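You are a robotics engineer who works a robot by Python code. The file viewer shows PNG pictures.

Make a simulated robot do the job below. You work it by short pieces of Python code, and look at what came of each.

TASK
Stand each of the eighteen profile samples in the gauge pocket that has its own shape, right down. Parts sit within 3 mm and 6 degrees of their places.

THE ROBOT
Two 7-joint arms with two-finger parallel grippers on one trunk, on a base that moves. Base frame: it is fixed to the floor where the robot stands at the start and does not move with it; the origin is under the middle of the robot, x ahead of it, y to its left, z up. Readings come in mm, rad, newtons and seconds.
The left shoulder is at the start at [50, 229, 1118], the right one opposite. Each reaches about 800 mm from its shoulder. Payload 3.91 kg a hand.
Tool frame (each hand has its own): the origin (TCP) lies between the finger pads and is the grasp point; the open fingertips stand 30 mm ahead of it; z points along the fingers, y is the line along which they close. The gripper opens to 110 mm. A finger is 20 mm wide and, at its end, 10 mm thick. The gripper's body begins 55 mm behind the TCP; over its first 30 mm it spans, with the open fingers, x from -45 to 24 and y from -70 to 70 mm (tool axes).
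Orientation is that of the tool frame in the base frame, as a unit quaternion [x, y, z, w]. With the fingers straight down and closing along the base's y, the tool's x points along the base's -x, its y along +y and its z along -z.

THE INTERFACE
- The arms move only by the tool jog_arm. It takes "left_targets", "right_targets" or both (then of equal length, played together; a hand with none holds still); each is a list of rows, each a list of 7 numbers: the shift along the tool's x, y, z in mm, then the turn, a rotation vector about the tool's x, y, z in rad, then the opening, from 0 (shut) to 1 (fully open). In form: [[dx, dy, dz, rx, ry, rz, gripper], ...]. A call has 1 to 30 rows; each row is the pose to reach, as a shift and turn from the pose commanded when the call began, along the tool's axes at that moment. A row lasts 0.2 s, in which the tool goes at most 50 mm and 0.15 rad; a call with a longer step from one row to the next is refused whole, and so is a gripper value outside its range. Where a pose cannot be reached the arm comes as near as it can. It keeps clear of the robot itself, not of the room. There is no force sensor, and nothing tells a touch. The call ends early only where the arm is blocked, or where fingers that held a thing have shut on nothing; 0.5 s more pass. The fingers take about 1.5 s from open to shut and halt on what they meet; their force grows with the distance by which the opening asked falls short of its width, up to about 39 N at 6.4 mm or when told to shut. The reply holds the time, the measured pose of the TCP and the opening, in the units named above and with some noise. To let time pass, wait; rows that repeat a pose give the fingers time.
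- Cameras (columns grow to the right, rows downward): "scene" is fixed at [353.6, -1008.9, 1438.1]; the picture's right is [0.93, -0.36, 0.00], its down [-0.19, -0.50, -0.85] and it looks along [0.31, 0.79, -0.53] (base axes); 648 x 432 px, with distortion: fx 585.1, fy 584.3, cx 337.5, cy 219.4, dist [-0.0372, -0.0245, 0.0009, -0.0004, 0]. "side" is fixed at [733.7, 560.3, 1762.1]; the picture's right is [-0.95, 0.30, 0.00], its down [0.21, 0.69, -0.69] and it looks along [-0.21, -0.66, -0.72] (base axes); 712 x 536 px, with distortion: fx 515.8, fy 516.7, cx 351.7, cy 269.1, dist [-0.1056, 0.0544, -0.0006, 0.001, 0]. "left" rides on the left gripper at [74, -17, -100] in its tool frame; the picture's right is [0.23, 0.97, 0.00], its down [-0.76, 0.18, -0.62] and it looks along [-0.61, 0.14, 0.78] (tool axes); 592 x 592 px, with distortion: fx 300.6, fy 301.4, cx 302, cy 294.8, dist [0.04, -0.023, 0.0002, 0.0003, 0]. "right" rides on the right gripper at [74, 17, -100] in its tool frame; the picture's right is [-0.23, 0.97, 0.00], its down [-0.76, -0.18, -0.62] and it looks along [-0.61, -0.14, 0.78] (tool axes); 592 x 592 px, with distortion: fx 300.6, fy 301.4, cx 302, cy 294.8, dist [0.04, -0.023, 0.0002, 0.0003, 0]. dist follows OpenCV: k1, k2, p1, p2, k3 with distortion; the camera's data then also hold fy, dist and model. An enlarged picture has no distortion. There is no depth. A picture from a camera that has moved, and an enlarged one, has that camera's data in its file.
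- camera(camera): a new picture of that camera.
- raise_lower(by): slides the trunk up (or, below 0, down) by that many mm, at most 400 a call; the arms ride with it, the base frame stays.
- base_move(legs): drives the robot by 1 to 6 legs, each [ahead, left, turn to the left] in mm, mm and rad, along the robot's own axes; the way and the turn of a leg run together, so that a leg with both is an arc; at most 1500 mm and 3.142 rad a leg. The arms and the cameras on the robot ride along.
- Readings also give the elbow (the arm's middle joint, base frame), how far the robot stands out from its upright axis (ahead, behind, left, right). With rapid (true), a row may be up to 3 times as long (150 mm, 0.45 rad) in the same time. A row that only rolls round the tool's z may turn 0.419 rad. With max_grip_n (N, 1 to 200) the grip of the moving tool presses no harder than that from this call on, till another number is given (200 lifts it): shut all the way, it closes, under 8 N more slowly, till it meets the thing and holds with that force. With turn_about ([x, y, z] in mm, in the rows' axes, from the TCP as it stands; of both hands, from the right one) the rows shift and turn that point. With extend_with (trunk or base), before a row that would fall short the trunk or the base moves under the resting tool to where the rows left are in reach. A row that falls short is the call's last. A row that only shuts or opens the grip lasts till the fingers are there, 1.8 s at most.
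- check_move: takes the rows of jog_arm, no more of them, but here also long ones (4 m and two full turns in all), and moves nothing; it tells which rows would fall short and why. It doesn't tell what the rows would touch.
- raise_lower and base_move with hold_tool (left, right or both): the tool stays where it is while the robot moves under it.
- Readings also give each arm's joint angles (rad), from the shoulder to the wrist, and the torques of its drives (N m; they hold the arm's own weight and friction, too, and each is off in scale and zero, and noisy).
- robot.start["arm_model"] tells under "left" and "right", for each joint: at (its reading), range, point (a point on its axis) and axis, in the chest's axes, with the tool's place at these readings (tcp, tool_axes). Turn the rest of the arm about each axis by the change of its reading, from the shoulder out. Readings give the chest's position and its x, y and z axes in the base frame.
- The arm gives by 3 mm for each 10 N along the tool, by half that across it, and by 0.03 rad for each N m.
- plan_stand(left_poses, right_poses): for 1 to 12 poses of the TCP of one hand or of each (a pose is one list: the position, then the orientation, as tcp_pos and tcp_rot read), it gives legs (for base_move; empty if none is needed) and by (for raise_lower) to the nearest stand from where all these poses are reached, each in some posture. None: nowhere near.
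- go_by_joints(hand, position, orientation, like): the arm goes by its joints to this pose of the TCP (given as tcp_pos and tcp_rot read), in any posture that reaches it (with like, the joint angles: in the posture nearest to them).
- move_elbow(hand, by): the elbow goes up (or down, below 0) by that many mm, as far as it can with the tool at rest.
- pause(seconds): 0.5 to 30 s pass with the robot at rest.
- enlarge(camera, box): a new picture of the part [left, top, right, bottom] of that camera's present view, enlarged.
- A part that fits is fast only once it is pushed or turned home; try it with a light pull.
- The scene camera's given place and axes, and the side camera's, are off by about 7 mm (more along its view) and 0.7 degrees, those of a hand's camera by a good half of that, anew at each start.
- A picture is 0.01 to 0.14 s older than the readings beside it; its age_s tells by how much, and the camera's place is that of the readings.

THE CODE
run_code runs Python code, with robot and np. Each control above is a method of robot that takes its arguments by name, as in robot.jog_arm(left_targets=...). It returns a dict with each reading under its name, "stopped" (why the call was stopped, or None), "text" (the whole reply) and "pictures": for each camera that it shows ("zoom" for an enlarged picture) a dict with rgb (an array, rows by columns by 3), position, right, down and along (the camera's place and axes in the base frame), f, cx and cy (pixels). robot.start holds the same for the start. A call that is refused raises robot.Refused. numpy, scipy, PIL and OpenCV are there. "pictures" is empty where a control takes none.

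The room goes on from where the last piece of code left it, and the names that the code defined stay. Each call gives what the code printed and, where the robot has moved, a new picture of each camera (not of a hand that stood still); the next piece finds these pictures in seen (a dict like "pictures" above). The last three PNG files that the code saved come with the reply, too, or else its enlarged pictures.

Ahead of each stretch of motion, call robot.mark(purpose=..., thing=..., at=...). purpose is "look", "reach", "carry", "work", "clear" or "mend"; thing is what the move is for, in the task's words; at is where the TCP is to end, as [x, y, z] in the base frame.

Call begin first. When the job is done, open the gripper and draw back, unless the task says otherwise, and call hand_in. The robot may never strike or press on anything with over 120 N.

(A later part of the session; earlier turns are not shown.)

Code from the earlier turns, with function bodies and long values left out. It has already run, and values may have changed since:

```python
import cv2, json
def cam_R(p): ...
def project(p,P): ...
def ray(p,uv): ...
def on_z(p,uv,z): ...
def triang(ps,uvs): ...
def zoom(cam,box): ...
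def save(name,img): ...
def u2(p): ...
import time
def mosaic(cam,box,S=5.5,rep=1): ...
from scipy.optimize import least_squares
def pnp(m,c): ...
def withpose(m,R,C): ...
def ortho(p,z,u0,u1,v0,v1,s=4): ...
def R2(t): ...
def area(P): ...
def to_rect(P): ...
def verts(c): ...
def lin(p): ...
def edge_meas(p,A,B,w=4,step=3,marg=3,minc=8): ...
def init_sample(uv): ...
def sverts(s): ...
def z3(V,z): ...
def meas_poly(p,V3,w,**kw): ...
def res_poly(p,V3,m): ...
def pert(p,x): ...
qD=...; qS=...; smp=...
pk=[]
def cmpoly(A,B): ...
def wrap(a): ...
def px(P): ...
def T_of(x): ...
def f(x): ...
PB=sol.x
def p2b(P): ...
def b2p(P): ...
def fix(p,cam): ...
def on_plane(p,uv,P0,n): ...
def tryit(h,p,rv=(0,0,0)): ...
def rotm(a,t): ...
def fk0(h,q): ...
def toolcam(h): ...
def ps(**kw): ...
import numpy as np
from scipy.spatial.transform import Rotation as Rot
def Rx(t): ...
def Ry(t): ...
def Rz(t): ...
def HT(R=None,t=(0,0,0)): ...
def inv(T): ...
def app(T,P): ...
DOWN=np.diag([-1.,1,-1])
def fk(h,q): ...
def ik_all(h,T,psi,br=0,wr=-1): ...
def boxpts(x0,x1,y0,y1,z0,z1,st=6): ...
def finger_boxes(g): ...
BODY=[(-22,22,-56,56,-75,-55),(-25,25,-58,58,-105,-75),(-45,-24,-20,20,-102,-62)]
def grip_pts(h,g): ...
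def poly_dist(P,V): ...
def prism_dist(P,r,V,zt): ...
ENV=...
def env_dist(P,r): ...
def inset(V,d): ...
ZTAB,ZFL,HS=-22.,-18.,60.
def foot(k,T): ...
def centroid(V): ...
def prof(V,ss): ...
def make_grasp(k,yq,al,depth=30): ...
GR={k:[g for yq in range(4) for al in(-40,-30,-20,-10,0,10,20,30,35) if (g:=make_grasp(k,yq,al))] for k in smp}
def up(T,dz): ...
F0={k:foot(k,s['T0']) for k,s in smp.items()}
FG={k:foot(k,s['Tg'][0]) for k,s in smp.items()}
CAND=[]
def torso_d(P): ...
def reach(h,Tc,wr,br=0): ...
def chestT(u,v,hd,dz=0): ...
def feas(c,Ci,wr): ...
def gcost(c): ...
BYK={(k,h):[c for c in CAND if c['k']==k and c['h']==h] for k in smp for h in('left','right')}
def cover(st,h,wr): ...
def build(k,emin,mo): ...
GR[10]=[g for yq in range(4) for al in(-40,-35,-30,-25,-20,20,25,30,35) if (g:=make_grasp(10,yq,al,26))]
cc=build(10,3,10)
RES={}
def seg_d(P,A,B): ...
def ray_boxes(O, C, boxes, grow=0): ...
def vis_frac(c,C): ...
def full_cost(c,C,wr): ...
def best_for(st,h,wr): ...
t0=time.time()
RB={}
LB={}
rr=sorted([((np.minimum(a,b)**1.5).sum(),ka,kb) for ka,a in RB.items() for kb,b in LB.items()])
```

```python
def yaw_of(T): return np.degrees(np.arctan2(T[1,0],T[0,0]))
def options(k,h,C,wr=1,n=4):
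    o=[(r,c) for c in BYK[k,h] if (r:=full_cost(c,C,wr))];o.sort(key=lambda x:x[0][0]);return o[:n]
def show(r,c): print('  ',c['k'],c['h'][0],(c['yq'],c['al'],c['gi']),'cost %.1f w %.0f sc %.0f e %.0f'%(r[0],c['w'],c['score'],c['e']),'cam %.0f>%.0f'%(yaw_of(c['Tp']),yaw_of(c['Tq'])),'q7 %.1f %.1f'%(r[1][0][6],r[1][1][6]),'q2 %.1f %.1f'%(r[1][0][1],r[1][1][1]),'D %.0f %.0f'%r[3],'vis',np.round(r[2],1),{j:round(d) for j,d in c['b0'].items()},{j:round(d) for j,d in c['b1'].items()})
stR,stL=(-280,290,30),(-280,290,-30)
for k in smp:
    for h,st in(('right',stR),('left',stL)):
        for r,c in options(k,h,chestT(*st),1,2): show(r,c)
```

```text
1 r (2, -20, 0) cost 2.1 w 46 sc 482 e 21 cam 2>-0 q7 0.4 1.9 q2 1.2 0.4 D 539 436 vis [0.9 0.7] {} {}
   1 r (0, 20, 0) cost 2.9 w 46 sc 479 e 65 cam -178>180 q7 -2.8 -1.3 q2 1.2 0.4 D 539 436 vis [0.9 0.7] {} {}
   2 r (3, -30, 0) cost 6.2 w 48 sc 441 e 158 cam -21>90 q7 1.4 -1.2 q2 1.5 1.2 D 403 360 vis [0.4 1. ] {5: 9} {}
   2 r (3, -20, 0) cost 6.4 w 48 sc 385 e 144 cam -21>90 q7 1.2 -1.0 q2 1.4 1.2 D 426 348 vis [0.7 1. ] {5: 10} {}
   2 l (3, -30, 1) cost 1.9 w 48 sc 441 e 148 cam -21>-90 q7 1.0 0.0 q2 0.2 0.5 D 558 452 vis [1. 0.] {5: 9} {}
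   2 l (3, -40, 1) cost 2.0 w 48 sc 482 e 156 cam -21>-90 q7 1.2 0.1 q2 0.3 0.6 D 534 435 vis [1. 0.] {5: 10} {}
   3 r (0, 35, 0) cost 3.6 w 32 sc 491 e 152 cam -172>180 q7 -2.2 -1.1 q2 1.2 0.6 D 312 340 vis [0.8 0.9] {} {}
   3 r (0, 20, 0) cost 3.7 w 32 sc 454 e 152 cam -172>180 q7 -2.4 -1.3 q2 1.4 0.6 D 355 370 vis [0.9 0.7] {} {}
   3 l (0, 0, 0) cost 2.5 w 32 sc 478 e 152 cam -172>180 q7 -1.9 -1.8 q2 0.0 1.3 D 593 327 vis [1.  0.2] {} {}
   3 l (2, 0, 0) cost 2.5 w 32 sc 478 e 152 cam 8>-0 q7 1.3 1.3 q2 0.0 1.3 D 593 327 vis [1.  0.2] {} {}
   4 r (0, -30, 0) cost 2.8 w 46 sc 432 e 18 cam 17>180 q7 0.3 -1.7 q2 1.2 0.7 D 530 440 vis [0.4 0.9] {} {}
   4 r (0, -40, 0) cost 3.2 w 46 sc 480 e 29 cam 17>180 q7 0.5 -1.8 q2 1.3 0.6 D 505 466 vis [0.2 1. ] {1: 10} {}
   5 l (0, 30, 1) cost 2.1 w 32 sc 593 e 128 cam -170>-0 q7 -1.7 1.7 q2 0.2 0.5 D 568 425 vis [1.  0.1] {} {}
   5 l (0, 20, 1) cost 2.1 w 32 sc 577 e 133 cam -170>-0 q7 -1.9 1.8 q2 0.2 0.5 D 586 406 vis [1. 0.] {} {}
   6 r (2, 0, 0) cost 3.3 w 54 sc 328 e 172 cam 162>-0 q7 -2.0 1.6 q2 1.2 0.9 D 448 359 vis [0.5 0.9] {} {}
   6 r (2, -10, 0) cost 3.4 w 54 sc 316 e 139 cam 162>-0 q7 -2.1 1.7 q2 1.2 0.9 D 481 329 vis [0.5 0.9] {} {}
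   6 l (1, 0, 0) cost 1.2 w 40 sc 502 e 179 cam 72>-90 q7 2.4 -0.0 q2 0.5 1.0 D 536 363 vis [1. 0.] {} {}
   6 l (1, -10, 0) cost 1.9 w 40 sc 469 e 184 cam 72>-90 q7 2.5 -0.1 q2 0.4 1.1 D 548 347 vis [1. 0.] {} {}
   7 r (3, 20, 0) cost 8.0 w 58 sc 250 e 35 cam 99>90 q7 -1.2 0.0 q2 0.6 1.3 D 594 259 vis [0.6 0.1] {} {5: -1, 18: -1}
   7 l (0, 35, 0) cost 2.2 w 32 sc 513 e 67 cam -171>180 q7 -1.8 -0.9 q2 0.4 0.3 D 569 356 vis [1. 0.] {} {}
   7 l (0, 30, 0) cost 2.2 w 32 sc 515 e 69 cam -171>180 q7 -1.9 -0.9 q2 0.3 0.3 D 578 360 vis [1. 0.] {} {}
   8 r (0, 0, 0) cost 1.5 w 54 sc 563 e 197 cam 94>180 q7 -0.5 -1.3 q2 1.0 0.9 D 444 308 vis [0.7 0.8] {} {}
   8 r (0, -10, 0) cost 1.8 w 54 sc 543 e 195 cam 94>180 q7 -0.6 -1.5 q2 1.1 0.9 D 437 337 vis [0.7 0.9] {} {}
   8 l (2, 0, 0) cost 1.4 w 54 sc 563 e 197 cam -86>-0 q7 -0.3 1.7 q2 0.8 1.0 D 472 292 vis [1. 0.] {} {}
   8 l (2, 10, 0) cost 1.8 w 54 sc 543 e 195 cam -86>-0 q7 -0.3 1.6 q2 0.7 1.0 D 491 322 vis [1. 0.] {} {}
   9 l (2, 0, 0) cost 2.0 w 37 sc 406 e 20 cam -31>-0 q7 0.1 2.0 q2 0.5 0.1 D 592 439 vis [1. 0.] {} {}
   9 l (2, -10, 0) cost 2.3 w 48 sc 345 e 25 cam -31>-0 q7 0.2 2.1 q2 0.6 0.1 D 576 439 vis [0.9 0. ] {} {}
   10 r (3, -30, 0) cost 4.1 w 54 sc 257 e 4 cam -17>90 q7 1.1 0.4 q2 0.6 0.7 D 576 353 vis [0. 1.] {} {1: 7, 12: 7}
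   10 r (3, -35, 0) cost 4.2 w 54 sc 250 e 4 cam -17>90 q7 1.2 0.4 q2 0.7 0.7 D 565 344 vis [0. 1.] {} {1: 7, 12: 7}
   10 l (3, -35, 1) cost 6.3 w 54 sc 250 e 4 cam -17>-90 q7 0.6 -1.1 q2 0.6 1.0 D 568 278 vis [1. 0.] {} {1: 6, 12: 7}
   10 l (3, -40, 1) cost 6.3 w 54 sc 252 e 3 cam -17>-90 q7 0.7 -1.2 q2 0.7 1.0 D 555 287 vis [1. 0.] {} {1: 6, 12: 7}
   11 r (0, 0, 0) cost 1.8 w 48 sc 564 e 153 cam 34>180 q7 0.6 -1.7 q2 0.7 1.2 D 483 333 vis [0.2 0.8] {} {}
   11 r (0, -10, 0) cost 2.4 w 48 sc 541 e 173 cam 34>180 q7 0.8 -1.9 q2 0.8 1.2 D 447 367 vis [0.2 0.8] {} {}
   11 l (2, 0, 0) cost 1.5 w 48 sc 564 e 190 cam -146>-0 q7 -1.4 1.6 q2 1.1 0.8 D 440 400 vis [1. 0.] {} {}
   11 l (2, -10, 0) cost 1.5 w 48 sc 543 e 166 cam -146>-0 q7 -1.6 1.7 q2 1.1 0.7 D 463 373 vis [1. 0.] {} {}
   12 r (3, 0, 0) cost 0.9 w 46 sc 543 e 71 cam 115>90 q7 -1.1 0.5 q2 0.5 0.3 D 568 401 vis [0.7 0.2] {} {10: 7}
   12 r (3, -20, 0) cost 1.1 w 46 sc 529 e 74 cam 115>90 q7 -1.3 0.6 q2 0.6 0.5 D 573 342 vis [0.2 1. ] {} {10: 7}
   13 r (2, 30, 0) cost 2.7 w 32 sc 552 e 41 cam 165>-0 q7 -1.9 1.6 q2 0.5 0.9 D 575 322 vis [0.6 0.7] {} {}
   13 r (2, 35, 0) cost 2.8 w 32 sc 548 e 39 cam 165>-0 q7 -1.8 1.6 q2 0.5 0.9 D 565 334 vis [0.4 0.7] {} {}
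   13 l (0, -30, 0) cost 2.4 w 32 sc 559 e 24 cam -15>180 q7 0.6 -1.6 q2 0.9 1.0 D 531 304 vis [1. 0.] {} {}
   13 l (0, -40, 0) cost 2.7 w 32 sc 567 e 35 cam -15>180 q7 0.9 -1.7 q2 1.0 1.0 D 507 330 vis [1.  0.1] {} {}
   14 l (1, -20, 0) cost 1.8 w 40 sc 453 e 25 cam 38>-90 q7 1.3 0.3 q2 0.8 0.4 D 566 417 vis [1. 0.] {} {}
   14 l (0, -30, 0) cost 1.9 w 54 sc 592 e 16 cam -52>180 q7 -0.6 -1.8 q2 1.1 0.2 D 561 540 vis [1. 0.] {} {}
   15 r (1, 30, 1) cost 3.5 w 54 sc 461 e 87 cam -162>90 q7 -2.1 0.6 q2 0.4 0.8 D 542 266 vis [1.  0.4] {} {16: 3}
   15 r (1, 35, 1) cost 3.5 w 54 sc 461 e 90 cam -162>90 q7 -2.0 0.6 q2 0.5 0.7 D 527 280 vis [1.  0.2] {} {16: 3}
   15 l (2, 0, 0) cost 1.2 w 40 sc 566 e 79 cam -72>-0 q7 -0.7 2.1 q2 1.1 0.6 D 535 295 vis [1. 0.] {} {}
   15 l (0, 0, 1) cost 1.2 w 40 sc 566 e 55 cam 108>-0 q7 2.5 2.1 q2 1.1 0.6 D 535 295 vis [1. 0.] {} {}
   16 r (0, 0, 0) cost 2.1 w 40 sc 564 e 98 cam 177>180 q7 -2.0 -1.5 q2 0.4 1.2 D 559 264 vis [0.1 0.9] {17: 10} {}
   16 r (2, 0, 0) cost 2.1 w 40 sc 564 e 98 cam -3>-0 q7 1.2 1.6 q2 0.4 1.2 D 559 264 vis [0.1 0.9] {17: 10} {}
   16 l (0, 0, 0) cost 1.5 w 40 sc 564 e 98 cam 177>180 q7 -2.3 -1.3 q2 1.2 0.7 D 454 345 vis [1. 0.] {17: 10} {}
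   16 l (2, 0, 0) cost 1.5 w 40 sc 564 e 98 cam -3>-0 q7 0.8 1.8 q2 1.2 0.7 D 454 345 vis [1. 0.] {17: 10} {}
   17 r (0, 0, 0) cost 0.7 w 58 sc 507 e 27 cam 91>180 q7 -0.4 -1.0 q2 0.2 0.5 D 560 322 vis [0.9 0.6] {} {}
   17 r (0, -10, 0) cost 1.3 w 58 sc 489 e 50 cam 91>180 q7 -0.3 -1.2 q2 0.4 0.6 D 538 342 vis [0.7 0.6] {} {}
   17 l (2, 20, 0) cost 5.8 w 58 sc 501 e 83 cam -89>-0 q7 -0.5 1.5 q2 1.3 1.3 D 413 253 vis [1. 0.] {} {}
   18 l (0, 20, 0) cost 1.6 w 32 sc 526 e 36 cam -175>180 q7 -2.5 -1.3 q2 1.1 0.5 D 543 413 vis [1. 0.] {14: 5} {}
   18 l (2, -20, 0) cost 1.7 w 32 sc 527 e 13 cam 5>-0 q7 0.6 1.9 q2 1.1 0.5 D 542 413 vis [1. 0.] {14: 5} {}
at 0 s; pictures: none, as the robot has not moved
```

```python
vis=r'''
def rect_boxes(V,z0,z1):
    B=[]
    for ax in(0,1):
        xs=np.sort(V[:,ax]);xs=[xs[0]]+[b for a,b in zip(xs,xs[1:]) if b-a>1e-6]
        for a,b in zip(xs,xs[1:]):
            m=(a+b)/2;ys=sorted(p[1-ax] for p,q in zip(V,np.roll(V,-1,0)) if min(p[ax],q[ax])<m<max(p[ax],q[ax]))
            for c,d in zip(ys[::2],ys[1::2]): B.append((a,b,c,d,z0,z1) if ax==0 else (c,d,a,b,z0,z1))
    return B
def seg_samples(A,B,n1,n2,st,mg,tag,cvx=1):
    L=np.linalg.norm(B-A)
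    if L<2*mg+0.5: return []
    n=max(1,int((L-2*mg)/st));t=(B-A)/L
    return [np.r_[A+t*s,t,n1,n2,tag,cvx] for s in mg+(np.arange(n)+.5)*(L-2*mg)/n]
UZ=np.array([0,0,1.])
def prism_model(V,st=1.5):
    e=np.roll(V,-1,0)-V;e/=np.linalg.norm(e,axis=1,keepdims=True);N=np.c_[e[:,1],-e[:,0],0*e[:,0]];o=[]
    for i in range(len(V)):
        a,b=V[i],V[(i+1)%len(V)]
        o+=seg_samples(np.r_[a,HS],np.r_[b,HS],N[i],UZ,st,1.8,0)+seg_samples(np.r_[a,0],np.r_[b,0],N[i],-UZ,st,1.8,1)
        o+=seg_samples(np.r_[a,0],np.r_[a,HS],N[i],N[i-1],st*1.3,2,2,np.sign(e[i-1,0]*e[i,1]-e[i-1,1]*e[i,0]))
    return np.array(o)
def plate_model(st=2.):
    o=[]
    for j,V in enumerate([(p['V']+p['xy'])[::-1] for p in pk]+[np.array([(0,0),(240,0),(240,524),(0,524.)])]):
        for a,b in zip(V,np.roll(V,-1,0)):
            e=(b-a)/np.linalg.norm(b-a);o+=seg_samples(np.r_[a,0],np.r_[b,0],np.array([e[1],-e[0],0]),UZ,st if j<18 else 2*st,1.5,j)
    return np.array(o)
RND=0.8
def model_pts(M,C,r=None):
    """apparent points of rounded edges as seen from C (object frame); also whether silhouette"""
    r=RND if r is None else r
    P,t,n1,n2,cv_=M[:,:3],M[:,3:6],M[:,6:9],M[:,9:12],M[:,13:14]
    v=C-P;v/=np.linalg.norm(v,axis=1,keepdims=True);f1=(v*n1).sum(1);f2=(v*n2).sum(1);sil=(f1>0)!=(f2>0)
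    ax=P-cv_*r*(n1+n2);m=np.cross(t,v);m/=np.linalg.norm(m,axis=1,keepdims=True);m*=np.sign((m*(n1+n2)).sum(1))[:,None]
    Q=ax+cv_*r*np.where(sil[:,None],m,(n1+n2)/np.sqrt(2))
    ok=np.where(cv_[:,0]>0,(f1>0)|(f2>0),(f1>0)&(f2>0))&~((~sil)&(np.minimum(f1,f2)<0.1))
    return Q,sil,ok
def occluded(P,C,scene,skip=None,hand=None,grow=2.):
    b=np.zeros(len(P),bool)
    for k,T in scene['S'].items():
        if k==skip: continue
        Ti=inv(T);b|=ray_boxes(app(Ti,P),app(Ti,C),smp[k]['boxes'],grow*0.7)
    for h,(T,g) in scene['G'].items():
        Ti=inv(T);bx=finger_boxes(g)+BODY
        if h!=hand: bx=bx+[(-44,44,-44,44,-240,-105),(40,102,-38,38,-132,-90)]
        b|=ray_boxes(app(Ti,P),app(Ti,C),bx,grow)
    if hand is None:
        b|=ray_boxes(P,C,ENV[4:5],1)
        L=P[:,None]+(C-P)[:,None]*np.linspace(0.05,0.7,50)[None,:,None]
        for A,B,r in scene.get('A',[]): b|=(seg_d(L,A,B)<r).any(1)
    return b
def search(p,P,t,w,minc=6):
    uv=project(p,P);d=project(p,P+0.2*t)-uv;d/=np.linalg.norm(d,axis=1,keepdims=True);n=np.c_[-d[:,1],d[:,0]]
    ds=np.arange(-w-2.5,w+2.51,0.25);sub=np.array([-1.5,-.5,.5,1.5])
    pts=uv[:,None,None]+sub[None,:,None,None]*d[:,None,None]+ds[None,None,:,None]*n[:,None,None]
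    H,W=p['rgb'].shape[:2]
    ins=((pts[...,0]>2)&(pts[...,0]<W-3)&(pts[...,1]>2)&(pts[...,1]<H-3)).all((1,2))&((P-p['position'])@p['along']>20)
    pp=np.clip(pts.reshape(-1,len(ds),2),-5,5000).astype(np.float32)
    I=cv2.remap(lin(p),pp[...,0],pp[...,1],cv2.INTER_CUBIC).reshape(len(P),len(sub),len(ds),3).mean(1)
    G=np.linalg.norm(I[:,8:]-I[:,:-8],axis=2);dd=ds[4:-4]
    pkm=np.zeros_like(G,bool);pkm[:,1:-1]=(G[:,1:-1]>=G[:,:-2])&(G[:,1:-1]>G[:,2:])
    Sg=np.where(pkm&(abs(dd)<=w),G*np.exp(-0.5*(dd/w)**2),0);j=Sg.argmax(1);g=G[np.arange(len(P)),j]
    wt=np.maximum(G-0.6*g[:,None],0)*(abs(np.arange(len(dd))-j[:,None])<=5);off=(wt*dd).sum(1)/np.maximum(wt.sum(1),1e-9)
    ok=ins&(Sg.max(1)>0)&(g>minc)
    return ok,uv+off[:,None]*n,n,g
def camT(p): return HT(cam_R(p).T,p['position'])
def setcam(p,T):
    lin(p);o=dict(p);o.update(right=T[:3,0],down=T[:3,1],along=T[:3,2],position=T[:3,3]);return o
def dT(x,c): R=Rot.from_rotvec(np.asarray(x[3:])*0.01).as_matrix();return HT(R,np.asarray(c)-R@c+x[:3])
def inview(p,P):
    uv=project(p,P);H,W=p['rgb'].shape[:2];Q=(P-p['position'])@cam_R(p).T
    return (uv[:,0]>0)&(uv[:,0]<W)&(uv[:,1]>0)&(uv[:,1]<H)&(Q[:,2]>20)&(np.hypot(Q[:,0],Q[:,1])<1.5*Q[:,2])
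def fit_cam(ps,T,scene,hand,ws=(14,8,4,2,1.5),use=(),grow=3.):
    """pose of a hand camera (pictures ps share it) from the plate's edges and from standing samples in use"""
    for w in ws:
        C=T[:3,3];Ps=[PM[:,:3]];ts=[PM[:,3:6]];oc=[None]
        for k in use:
            Tk=scene['S'][k];M=smp[k]['M'];Cl=app(inv(Tk),C);Q,sil,ok=model_pts(M,Cl);ok&=~ray_boxes(M[:,:3],Cl,smp[k]['inner'])&(M[:,12]!=1)&sil
            Qw=app(Tk,Q);ok&=(Qw[:,2]>2)
            Ps.append(Qw[ok]);ts.append(M[ok,3:6]@Tk[:3,:3].T);oc.append(k)
        D=[]
        for p in ps:
            q=setcam(p,T)
            for P,t,k in zip(Ps,ts,oc):
                m=inview(q,P)
                if m.sum()<3: continue
                P,t=P[m],t[m];m=~occluded(P,C,scene,k,hand,grow)
                if m.sum()<3: continue
                P,t=P[m],t[m];ok,uv,n,g=search(q,P,t,w,12);D.append((p,P[ok],uv[ok],n[ok]))
        f=lambda x:np.concatenate([((project(setcam(p,dT(x,C)@T),P)-uv)*n).sum(1) for p,P,uv,n in D]+[x*0.02])
        s=least_squares(f,np.zeros(6),loss='cauchy',f_scale=max(0.3,w/4));T=dT(s.x,C)@T
    cov=np.linalg.inv(s.jac.T@s.jac)
    return T,dict(n=len(s.fun),med=np.median(abs(s.fun)),inl=(abs(s.fun)<0.6).mean(),sd=np.sqrt(np.diag(cov))*0.5)
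def fit_obj(views,k,T,scene,ws=(10,6,3,2,1.5),prior=0.03,crease=0.35):
    M=smp[k]['M']
    for w in ws:
        D=[]
        for vi,p in enumerate(views):
            C=p['position'];Cl=app(inv(T),C);Q,sil,ok=model_pts(M,Cl);ok&=~ray_boxes(M[:,:3],Cl,smp[k]['inner']);Qw=app(T,Q)
            ok&=~occluded(Qw,C,scene,k,p.get('hand'),2. if w<4 else 3.)&inview(p,Qw)&((Qw[:,2]>0.6)|(Qw[:,0]>245))
            if ok.sum()<3: continue
            i=np.where(ok)[0];o,uv,n,g=search(p,Qw[i],M[i,3:6]@T[:3,:3].T,w);i=i[o]
            mmpx=((Qw[i]-C)@p['along'])/p['f']
            wt=np.where(sil[i],1,crease)*np.minimum(1,g[o]/25)*np.minimum(1,mmpx/0.25)
            D.append((p,Q[i],uv[o],n[o],wt,i,vi,sil[i]))
        c=T[:3,3]
        rs=lambda x:[((project(p,app(dT(x,c)@T,Q))-uv)*n).sum(1) for p,Q,uv,n,*_ in D]
        W=np.concatenate([d[4] for d in D]);fs=max(0.35,w/4)
        def f(x):
            r=np.concatenate(rs(x));return np.r_[W*fs*np.sign(r)*np.sqrt(np.log1p((r/fs)**2)),x*prior]
        s=least_squares(f,np.zeros(6));R_=rs(s.x);T=dT(s.x,c)@T
    cov=np.linalg.inv(s.jac.T@s.jac)
    return T,dict(n=[(d[6],len(r)) for d,r in zip(D,R_)],med=[round(float(np.median(abs(r))),2) if len(r) else None for r in R_],sd=np.sqrt(np.diag(cov))*0.8,D=D,R=R_)
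def overlay(p,k,T,scene,sc=2,crop=None):
    im=cv2.resize(p['rgb'],None,fx=sc,fy=sc,interpolation=cv2.INTER_CUBIC);C=p['position'];L=[]
    if k is not None:
        M=smp[k]['M'];Cl=app(inv(T),C);Q,sil,ok=model_pts(M,Cl);ok&=~ray_boxes(M[:,:3],Cl,smp[k]['inner']);Q=app(T,Q);ok&=~occluded(Q,C,scene,k,p.get('hand'));L.append((Q[ok],(0,255,0)))
    P=PM[:,:3];P=P[inview(p,P)]
    if len(P): L.append((P[~occluded(P,C,scene,None,p.get('hand'))],(255,255,0)))
    for P,col in L:
        for u in project(p,P): cv2.circle(im,tuple(np.clip(((u+.5)*sc-.5)*16,-1e6,1e6).astype(int).tolist()),14,col,-1,cv2.LINE_AA,4)
    return im
def orth(T): U,_,V=np.linalg.svd(T[:3,:3]);return HT(U@V,T[:3,3])
def err6(T,Tg): return np.r_[T[:3,3]-Tg[:3,3],np.degrees(Rot.from_matrix(T[:3,:3]@Tg[:3,:3].T).as_rotvec())]
'''
open('vis.py','w').write(vis);exec(vis)
for p in pk: p['V']=inset(p['V'],0.03)
PM=plate_model()
for k,s in smp.items():
    s['M']=prism_model(s['B']);s['boxes']=rect_boxes(s['B'],0,HS);s['inner']=rect_boxes(inset(s['B'],0.02),0.02,HS-0.02)
POSE={k:s['T0'].copy() for k,s in smp.items()}
BP=HT(*T_of(PB))   # plate -> base
def readT(r,h): return HT(Rot.from_quat(r[h+'_tcp_rot']).as_matrix(),r[h+'_tcp_pos'])
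TCn={h:HT(toolcam(h)[0].T,toolcam(h)[1]) for h in('left','right')}
pics=[zoom('right',[210,150,410,350]),zoom('right',[385,150,585,350])]+[robot.camera(camera='right')['pictures']['right'] for _ in range(4)]
for p in pics: print(err6(orth(camT(p)),HT(DOWN,[293.8,-333.4,1196.6])@TCn['right']).round(2))
Tt=inv(BP)@readT(robot.start,'right')
scene=dict(S=POSE,G={'right':(Tt,110)})
T,info=fit_cam(pics[2:3],Tt@TCn['right'],scene,'right',ws=(7,5,3))
T,info=fit_cam(pics[:2],T,scene,'right',ws=(4,2,1.5));print(info,err6(T,Tt@TCn['right']).round(2))
CAL0=(T,readT(robot.start,'right'))
save('a.png',overlay(dict(setcam(pics[0],T),hand='right'),None,None,scene))
scene=dict(S=POSE,G={})
for k in(17,12,8):
    T,info=fit_obj([qS,qD],k,POSE[k],scene,ws=(2,1.5));print(k,err6(T,POSE[k]).round(2),info['n'],info['med'],info['sd'].round(2))
```

```text
[-0.4   0.6  -0.3  -0.11  0.22 -0.17]
[-0.4   0.6  -0.3  -0.11  0.22 -0.17]
[-0.4   0.6  -0.3  -0.11  0.22 -0.17]
[-0.4   0.6  -0.3  -0.11  0.22 -0.17]
[-0.4   0.6  -0.3  -0.11  0.22 -0.17]
[-0.4   0.6  -0.3  -0.11  0.22 -0.17]
{'n': 999, 'med': np.float64(0.07206792057094766), 'inl': np.float64(0.998998998998999), 'sd': array([0.18560452, 0.16823446, 0.1742991 , 0.02685343, 0.04697711, 0.01719965])} [ 0.94  4.81  3.75  0.21  0.43 -0.32]
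17 [ 0.01 -0.09 -0.05 -0.32 -0.13  0.01] [(0, 295), (1, 255)] [0.27, 0.21] [0.05 0.11 0.04 0.27 0.12 0.22]
12 [ 0.35 -0.53 -0.05 -0.76 -0.3   0.06] [(0, 297), (1, 191)] [0.64, 0.17] [0.05 0.09 0.04 0.29 0.16 0.18]
8 [ 0.1   0.05 -0.22 -0.02 -0.14 -0.1 ] [(0, 258), (1, 213)] [0.2, 0.24] [0.05 0.12 0.04 0.29 0.12 0.17]
at 0 s; pictures: a.png
```

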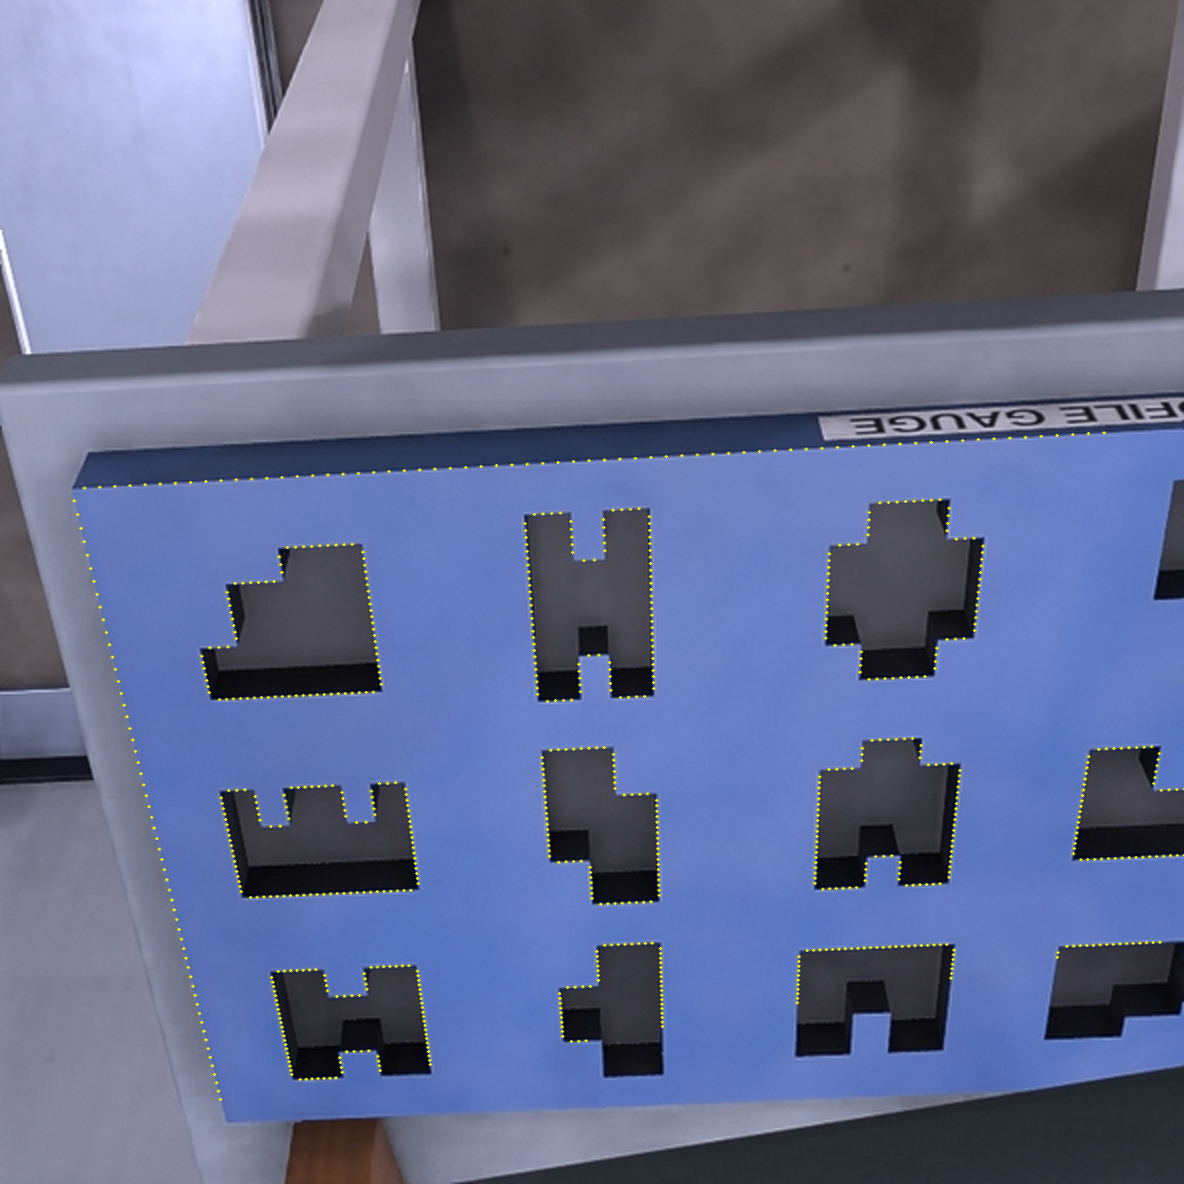

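```python
def gather(k,T,views,scene,w):
    M=smp[k]['M'];out=[]
    for vi,p in enumerate(views):
        C=p['position'];Cl=app(inv(T),C);Q,sil,ok=model_pts(M,Cl);ok&=~ray_boxes(M[:,:3],Cl,smp[k]['inner']);Qw=app(T,Q)
        ok&=~occluded(Qw,C,scene,k,p.get('hand'))&inview(p,Qw);i=np.where(ok)[0]
        o,uv,n,g=search(p,Qw[i],M[i,3:6]@T[:3,:3].T,w);i=i[o];uv,n,g=uv[o],n[o],g[o]
        P=app(T,M[i,:3]);u0=project(p,P);u1=project(p,app(T,M[i,:3]+0.1*(M[i,6:9]+M[i,9:12])));sg=np.sign(((u1-u0)*n).sum(1))
        mm=((P-C)@p['along'])/p['f'];v=Cl-M[i,:3];v-=M[i,3:6]*(v*M[i,3:6]).sum(1)[:,None]
        ang=np.degrees(np.arctan2((v*M[i,9:12]).sum(1),(v*M[i,6:9]).sum(1)))
        out.append(np.c_[np.full(len(i),k),np.full(len(i),vi),M[i,12],M[i,13],sil[i],ang,((uv-u0)*n).sum(1)*sg*mm,g])
    return np.vstack(out)
A=np.vstack([gather(k,POSE[k],[qS,qD],scene,3) for k in smp])
im=np.full((900,1500,3),255,np.uint8)
for j,(tg,cv_) in enumerate([(0,1),(1,1),(2,1),(2,-1)]):
    ox,oy=(j%2)*750,(j//2)*450
    for y in(-0.5,0,0.5): cv2.line(im,(ox,int(oy+225-y*220)),(ox+740,int(oy+225-y*220)),(180,180,180))
    for x in(-90,-45,0,45,90,135,180): cv2.line(im,(int(ox+(x+95)*2.6),oy+5),(int(ox+(x+95)*2.6),oy+440),(200,200,200))
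    for r in A[(A[:,2]==tg)&(A[:,3]==cv_)]:
        if abs(r[6])<1: cv2.circle(im,(int(ox+(r[5]+95)*2.6),int(oy+225-r[6]*220)),1,((255,0,0) if r[1]==0 else(0,0,255)) if r[7]>30 else(0,190,0),-1)
save('a.png',im)
o=overlay(qS,12,POSE[12],scene,4);u=project(qS,POSE[12][:3,3]+[0,0,30])*4;u=u.astype(int);o2=overlay(qD,12,POSE[12],scene,4);v=(project(qD,POSE[12][:3,3]+[0,0,30])*4).astype(int)
save('b.png',np.hstack([o[u[1]-500:u[1]+500,u[0]-470:u[0]+470],o2[v[1]-500:v[1]+500,v[0]-420:v[0]+420]]))
```

```text
at 0 s; pictures: a.png, b.png
```

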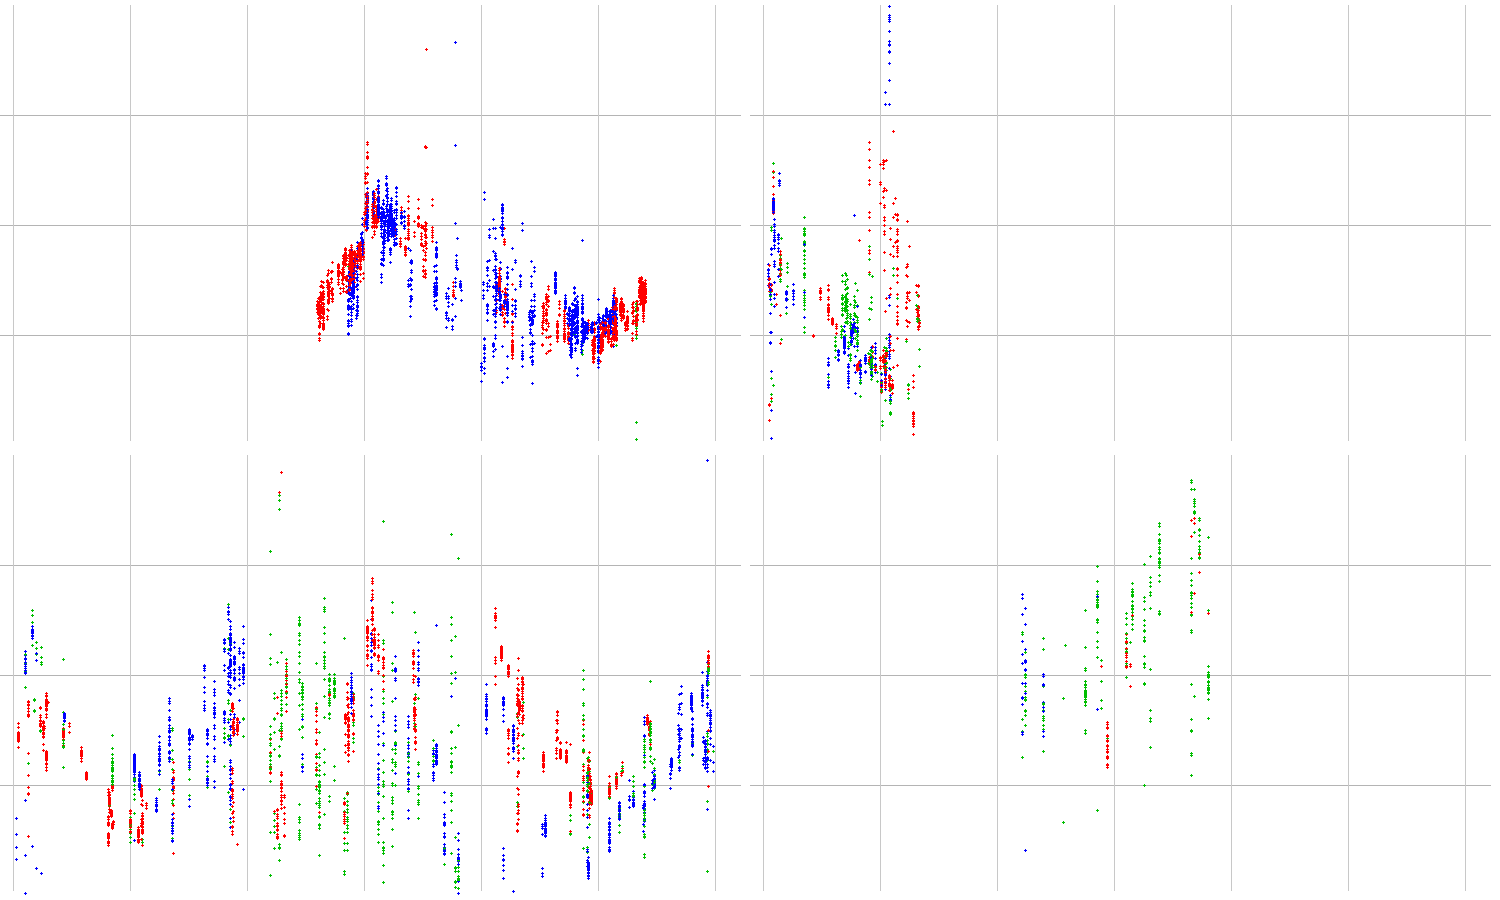

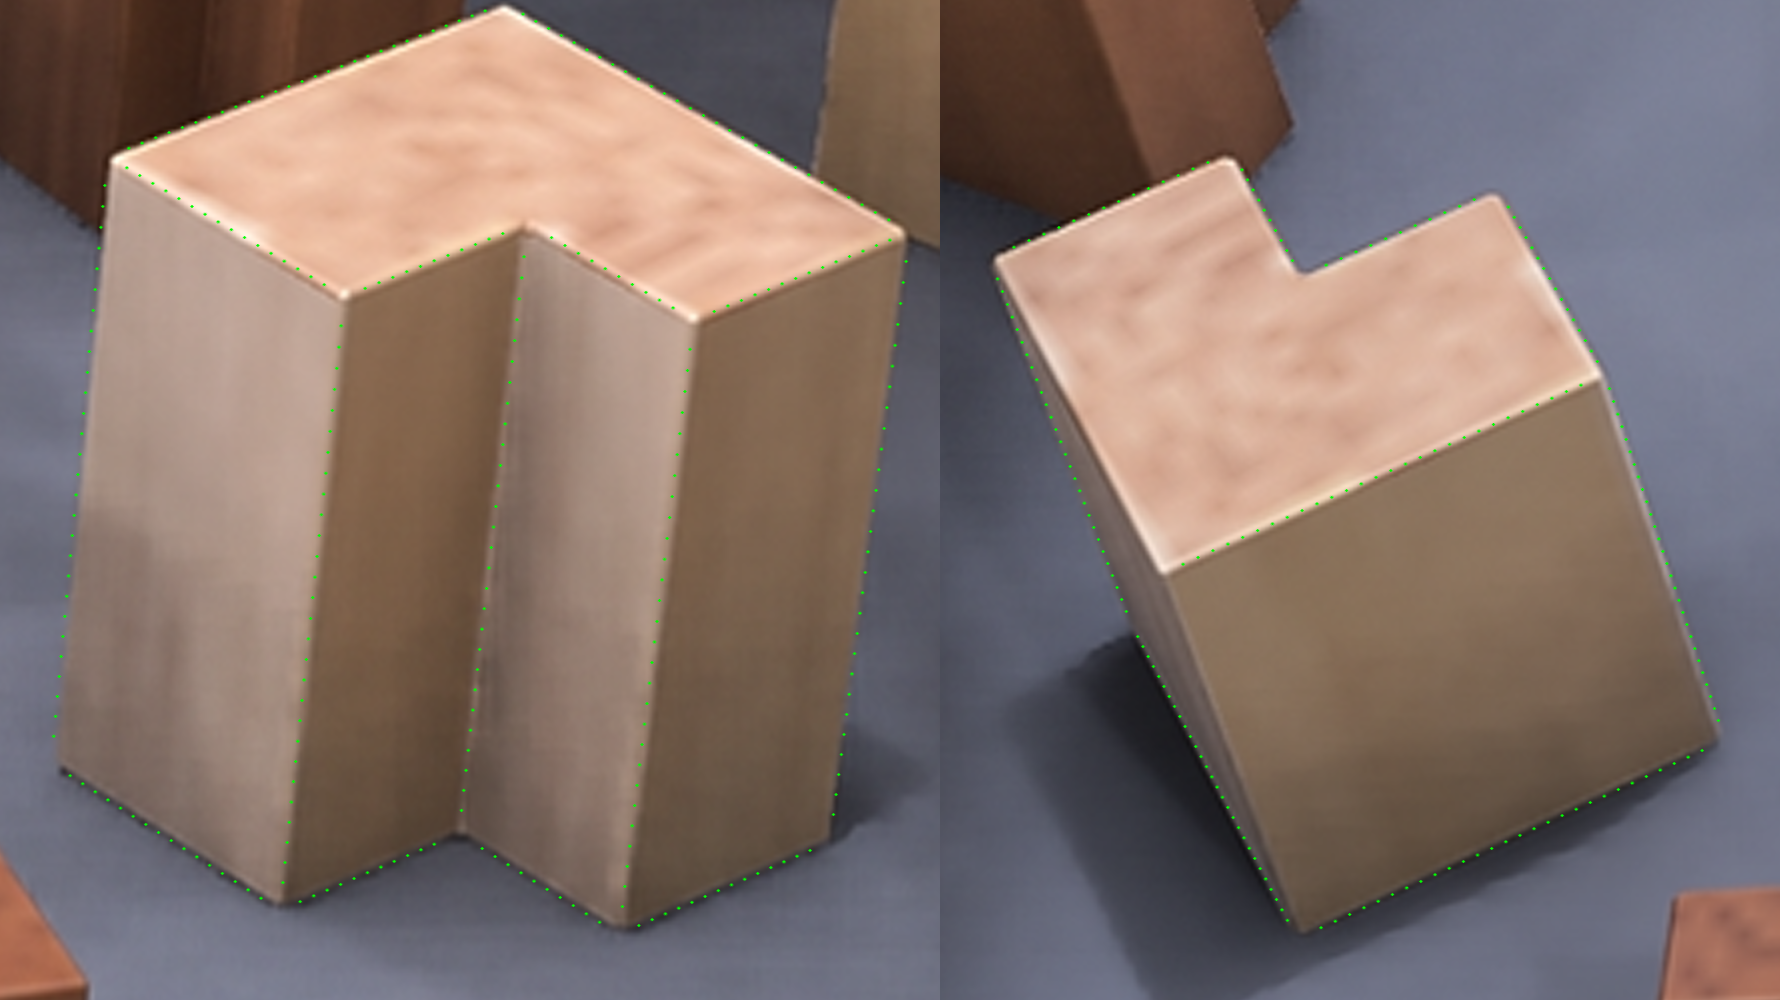

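```python
BEV=np.array([0.65,0.85,0.85,0.,0.,0.4,0.55,0.4])  # top, bottom, upright bevel; round share; offset; top crease in, down; upright crease
def model_pts(M,C,bev=None):
    b=BEV if bev is None else bev
    P,t,n1,n2,cv_=M[:,:3],M[:,3:6],M[:,6:9],M[:,9:12],M[:,13];tg=M[:,12].astype(int)
    v=C-P;v=v-t*(v*t).sum(1)[:,None];v/=np.linalg.norm(v,axis=1,keepdims=True);f1=(v*n1).sum(1);f2=(v*n2).sum(1);sil=(f1>0)!=(f2>0)
    m=np.cross(t,v);m*=np.sign((m*(n1+n2)).sum(1))[:,None]
    sh=(1-b[3])*np.minimum(abs(f1),abs(f2))+b[3]*1.707*(abs(f1)+abs(f2)-1)
    Qs=P-m*(b[tg]*sh+b[4])[:,None]
    Qc=np.where((tg==0)[:,None],P-b[5]*n1-b[6]*n2,P-b[7]*(n1+n2))
    ok=(cv_>0)&((f1>0)|(f2>0))&(np.minimum(abs(f1),abs(f2))>0.1)
    return np.where(sil[:,None],Qs,Qc),sil,ok
for it in range(3):
    D=[]
    for j,k in enumerate(smp):
        M=smp[k]['M'];T=POSE[k]
        for p in(qS,qD):
            C=p['position'];Cl=app(inv(T),C);Q,sil,ok=model_pts(M,Cl);ok&=~ray_boxes(M[:,:3],Cl,smp[k]['inner']);Qw=app(T,Q)
            ok&=~occluded(Qw,C,scene,k);i=np.where(ok)[0];o,uv,n,g=search(p,Qw[i],M[i,3:6]@T[:3,:3].T,2,15);i=i[o];D.append((j,k,p,M[i],Cl,uv[o],n[o]))
    def f(x): return np.concatenate([((project(p,app(POSE[k]@HT(Rz(x[8+3*j]*.02),[*x[9+3*j:11+3*j],0]),model_pts(M,Cl,BEV+x[:8])[0]))-uv)*n).sum(1) for j,k,p,M,Cl,uv,n in D])
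    s=least_squares(f,np.zeros(8+54),loss='cauchy',f_scale=0.4);x=s.x;BEV=BEV+x[:8]
    for j,k in enumerate(smp): POSE[k]=POSE[k]@HT(Rz(x[8+3*j]*.02),[*x[9+3*j:11+3*j],0])
    print(BEV.round(2),np.median(abs(s.fun)))
for k in smp:
    T,info=fit_obj([qS,qD],k,POSE[k],scene,ws=(2,1.5));print(k,err6(POSE[k],smp[k]['T0'])[[0,1,5]].round(2),err6(T,POSE[k]).round(2),info['med'])
```

```text
[0.68 0.81 0.76 0.19 0.05 0.43 0.64 0.51] 0.15627749723188722
[0.68 0.81 0.75 0.19 0.05 0.42 0.64 0.53] 0.15581181287290014
[0.68 0.81 0.75 0.18 0.05 0.42 0.64 0.54] 0.15458041725949814
1 [0.09 0.   0.04] [-0.   -0.06  0.05 -0.01 -0.08 -0.08] [0.08, 0.24]
2 [ 0.03 -0.01  0.01] [ 0.08 -0.03 -0.03  0.05 -0.08  0.2 ] [0.32, 0.11]
3 [0.01 0.03 0.14] [ 0.01 -0.07 -0.03 -0.06 -0.    0.03] [0.2, 0.11]
4 [0.12 0.03 0.08] [ 0.01 -0.08  0.06  0.01 -0.07 -0.05] [0.09, 0.11]
5 [0.04 0.01 0.01] [-0.01 -0.05  0.07 -0.   -0.04 -0.05] [0.09, 0.12]
6 [ 0.13 -0.02 -0.02] [ 0.17 -0.07  0.1  -0.15 -0.35  0.06] [0.22, 0.17]
7 [ 0.11 -0.    0.07] [-0.02 -0.06  0.03  0.01 -0.02  0.07] [0.1, 0.21]
8 [-0.04 -0.01 -0.02] [ 0.03 -0.08 -0.06 -0.15  0.01 -0.01] [0.14, 0.39]
9 [ 0.17 -0.08  0.26] [ 0.08  0.02 -0.1   0.07 -0.1   0.01] [0.21, 0.13]
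10 [ 0.12 -0.    0.  ] [ 0.14  0.02 -0.04  0.03 -0.19 -0.  ] [0.24, 0.12]
11 [ 0.14  0.08 -0.04] [ 0.03  0.01 -0.   -0.01 -0.04 -0.1 ] [0.13, 0.13]
12 [0.13 0.05 0.22] [-0.04 -0.04  0.04 -0.04  0.01 -0.11] [0.1, 0.11]
13 [ 0.07  0.04 -0.1 ] [ 0.03  0.04  0.08  0.08 -0.08  0.1 ] [0.23, 0.12]
14 [0.13 0.06 0.23] [ 0.09  0.01  0.   -0.   -0.09 -0.02] [0.15, 0.14]
15 [0.26 0.08 0.45] [ 0.06  0.11 -0.06  0.1  -0.11 -0.35] [0.18, 0.16]
16 [ 0.08 -0.01  0.17] [ 0.    0.07  0.03  0.04 -0.01 -0.01] [0.12, 0.12]
17 [-0.12  0.04 -0.05] [ 0.05  0.06 -0.03  0.02 -0.02  0.01] [0.13, 0.17]
18 [ 0.03 -0.02  0.02] [ 0.01  0.1  -0.05  0.13 -0.01 -0.02] [0.2, 0.15]
at 0 s; pictures: none, as the robot has not moved
```

```python
RAW={c:fix(robot.start['pictures'][c],c) for c in('scene','side')}
def zoom_at(cam,P,S=5.8):
    p=RAW[cam];H,W=p['rgb'].shape[:2];u=project(p,np.asarray(P,float));bw,bh=W/S,H/S
    x=np.clip(u[0]-bw/2,0,W-bw-1);y=np.clip(u[1]-bh/2,0,H-bh-1)
    return fix(zoom(cam,[x,y,x+bw,y+bh]),cam)
def draw_boxes(im,p,T,boxes,sc,col=(0,255,0)):
    for b in boxes:
        c=np.array([[x,y,z] for x in b[:2] for y in b[2:4] for z in b[4:]]);u=((project(p,app(T,c))+.5)*sc-.5)*16
        for i in range(8):
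            for j in(1,2,4):
                if not i&j: cv2.line(im,tuple(u[i].astype(int).tolist()),tuple(u[i|j].astype(int).tolist()),col,1,cv2.LINE_AA,4)
    return im
def big(p,sc=2): return cv2.resize(p['rgb'],None,fx=sc,fy=sc,interpolation=cv2.INTER_CUBIC)
ga=zoom_at('scene',Tt[:3,3]+[0,0,20],4);gb=zoom_at('side',Tt[:3,3]+[0,0,20])
gc=zoom('right',[30,90,560,500])
save('a.png',draw_boxes(big(ga),ga,Tt,finger_boxes(110)+BODY[:1],2));save('b.png',draw_boxes(big(gb),gb,Tt,finger_boxes(110)+BODY[:1],2))
save('c.png',draw_boxes(big(gc),setcam(gc,TCn['right']),np.eye(4),finger_boxes(110)+BODY[:1],2))
```

```text
at 0 s; pictures: a.png, b.png, c.png
```

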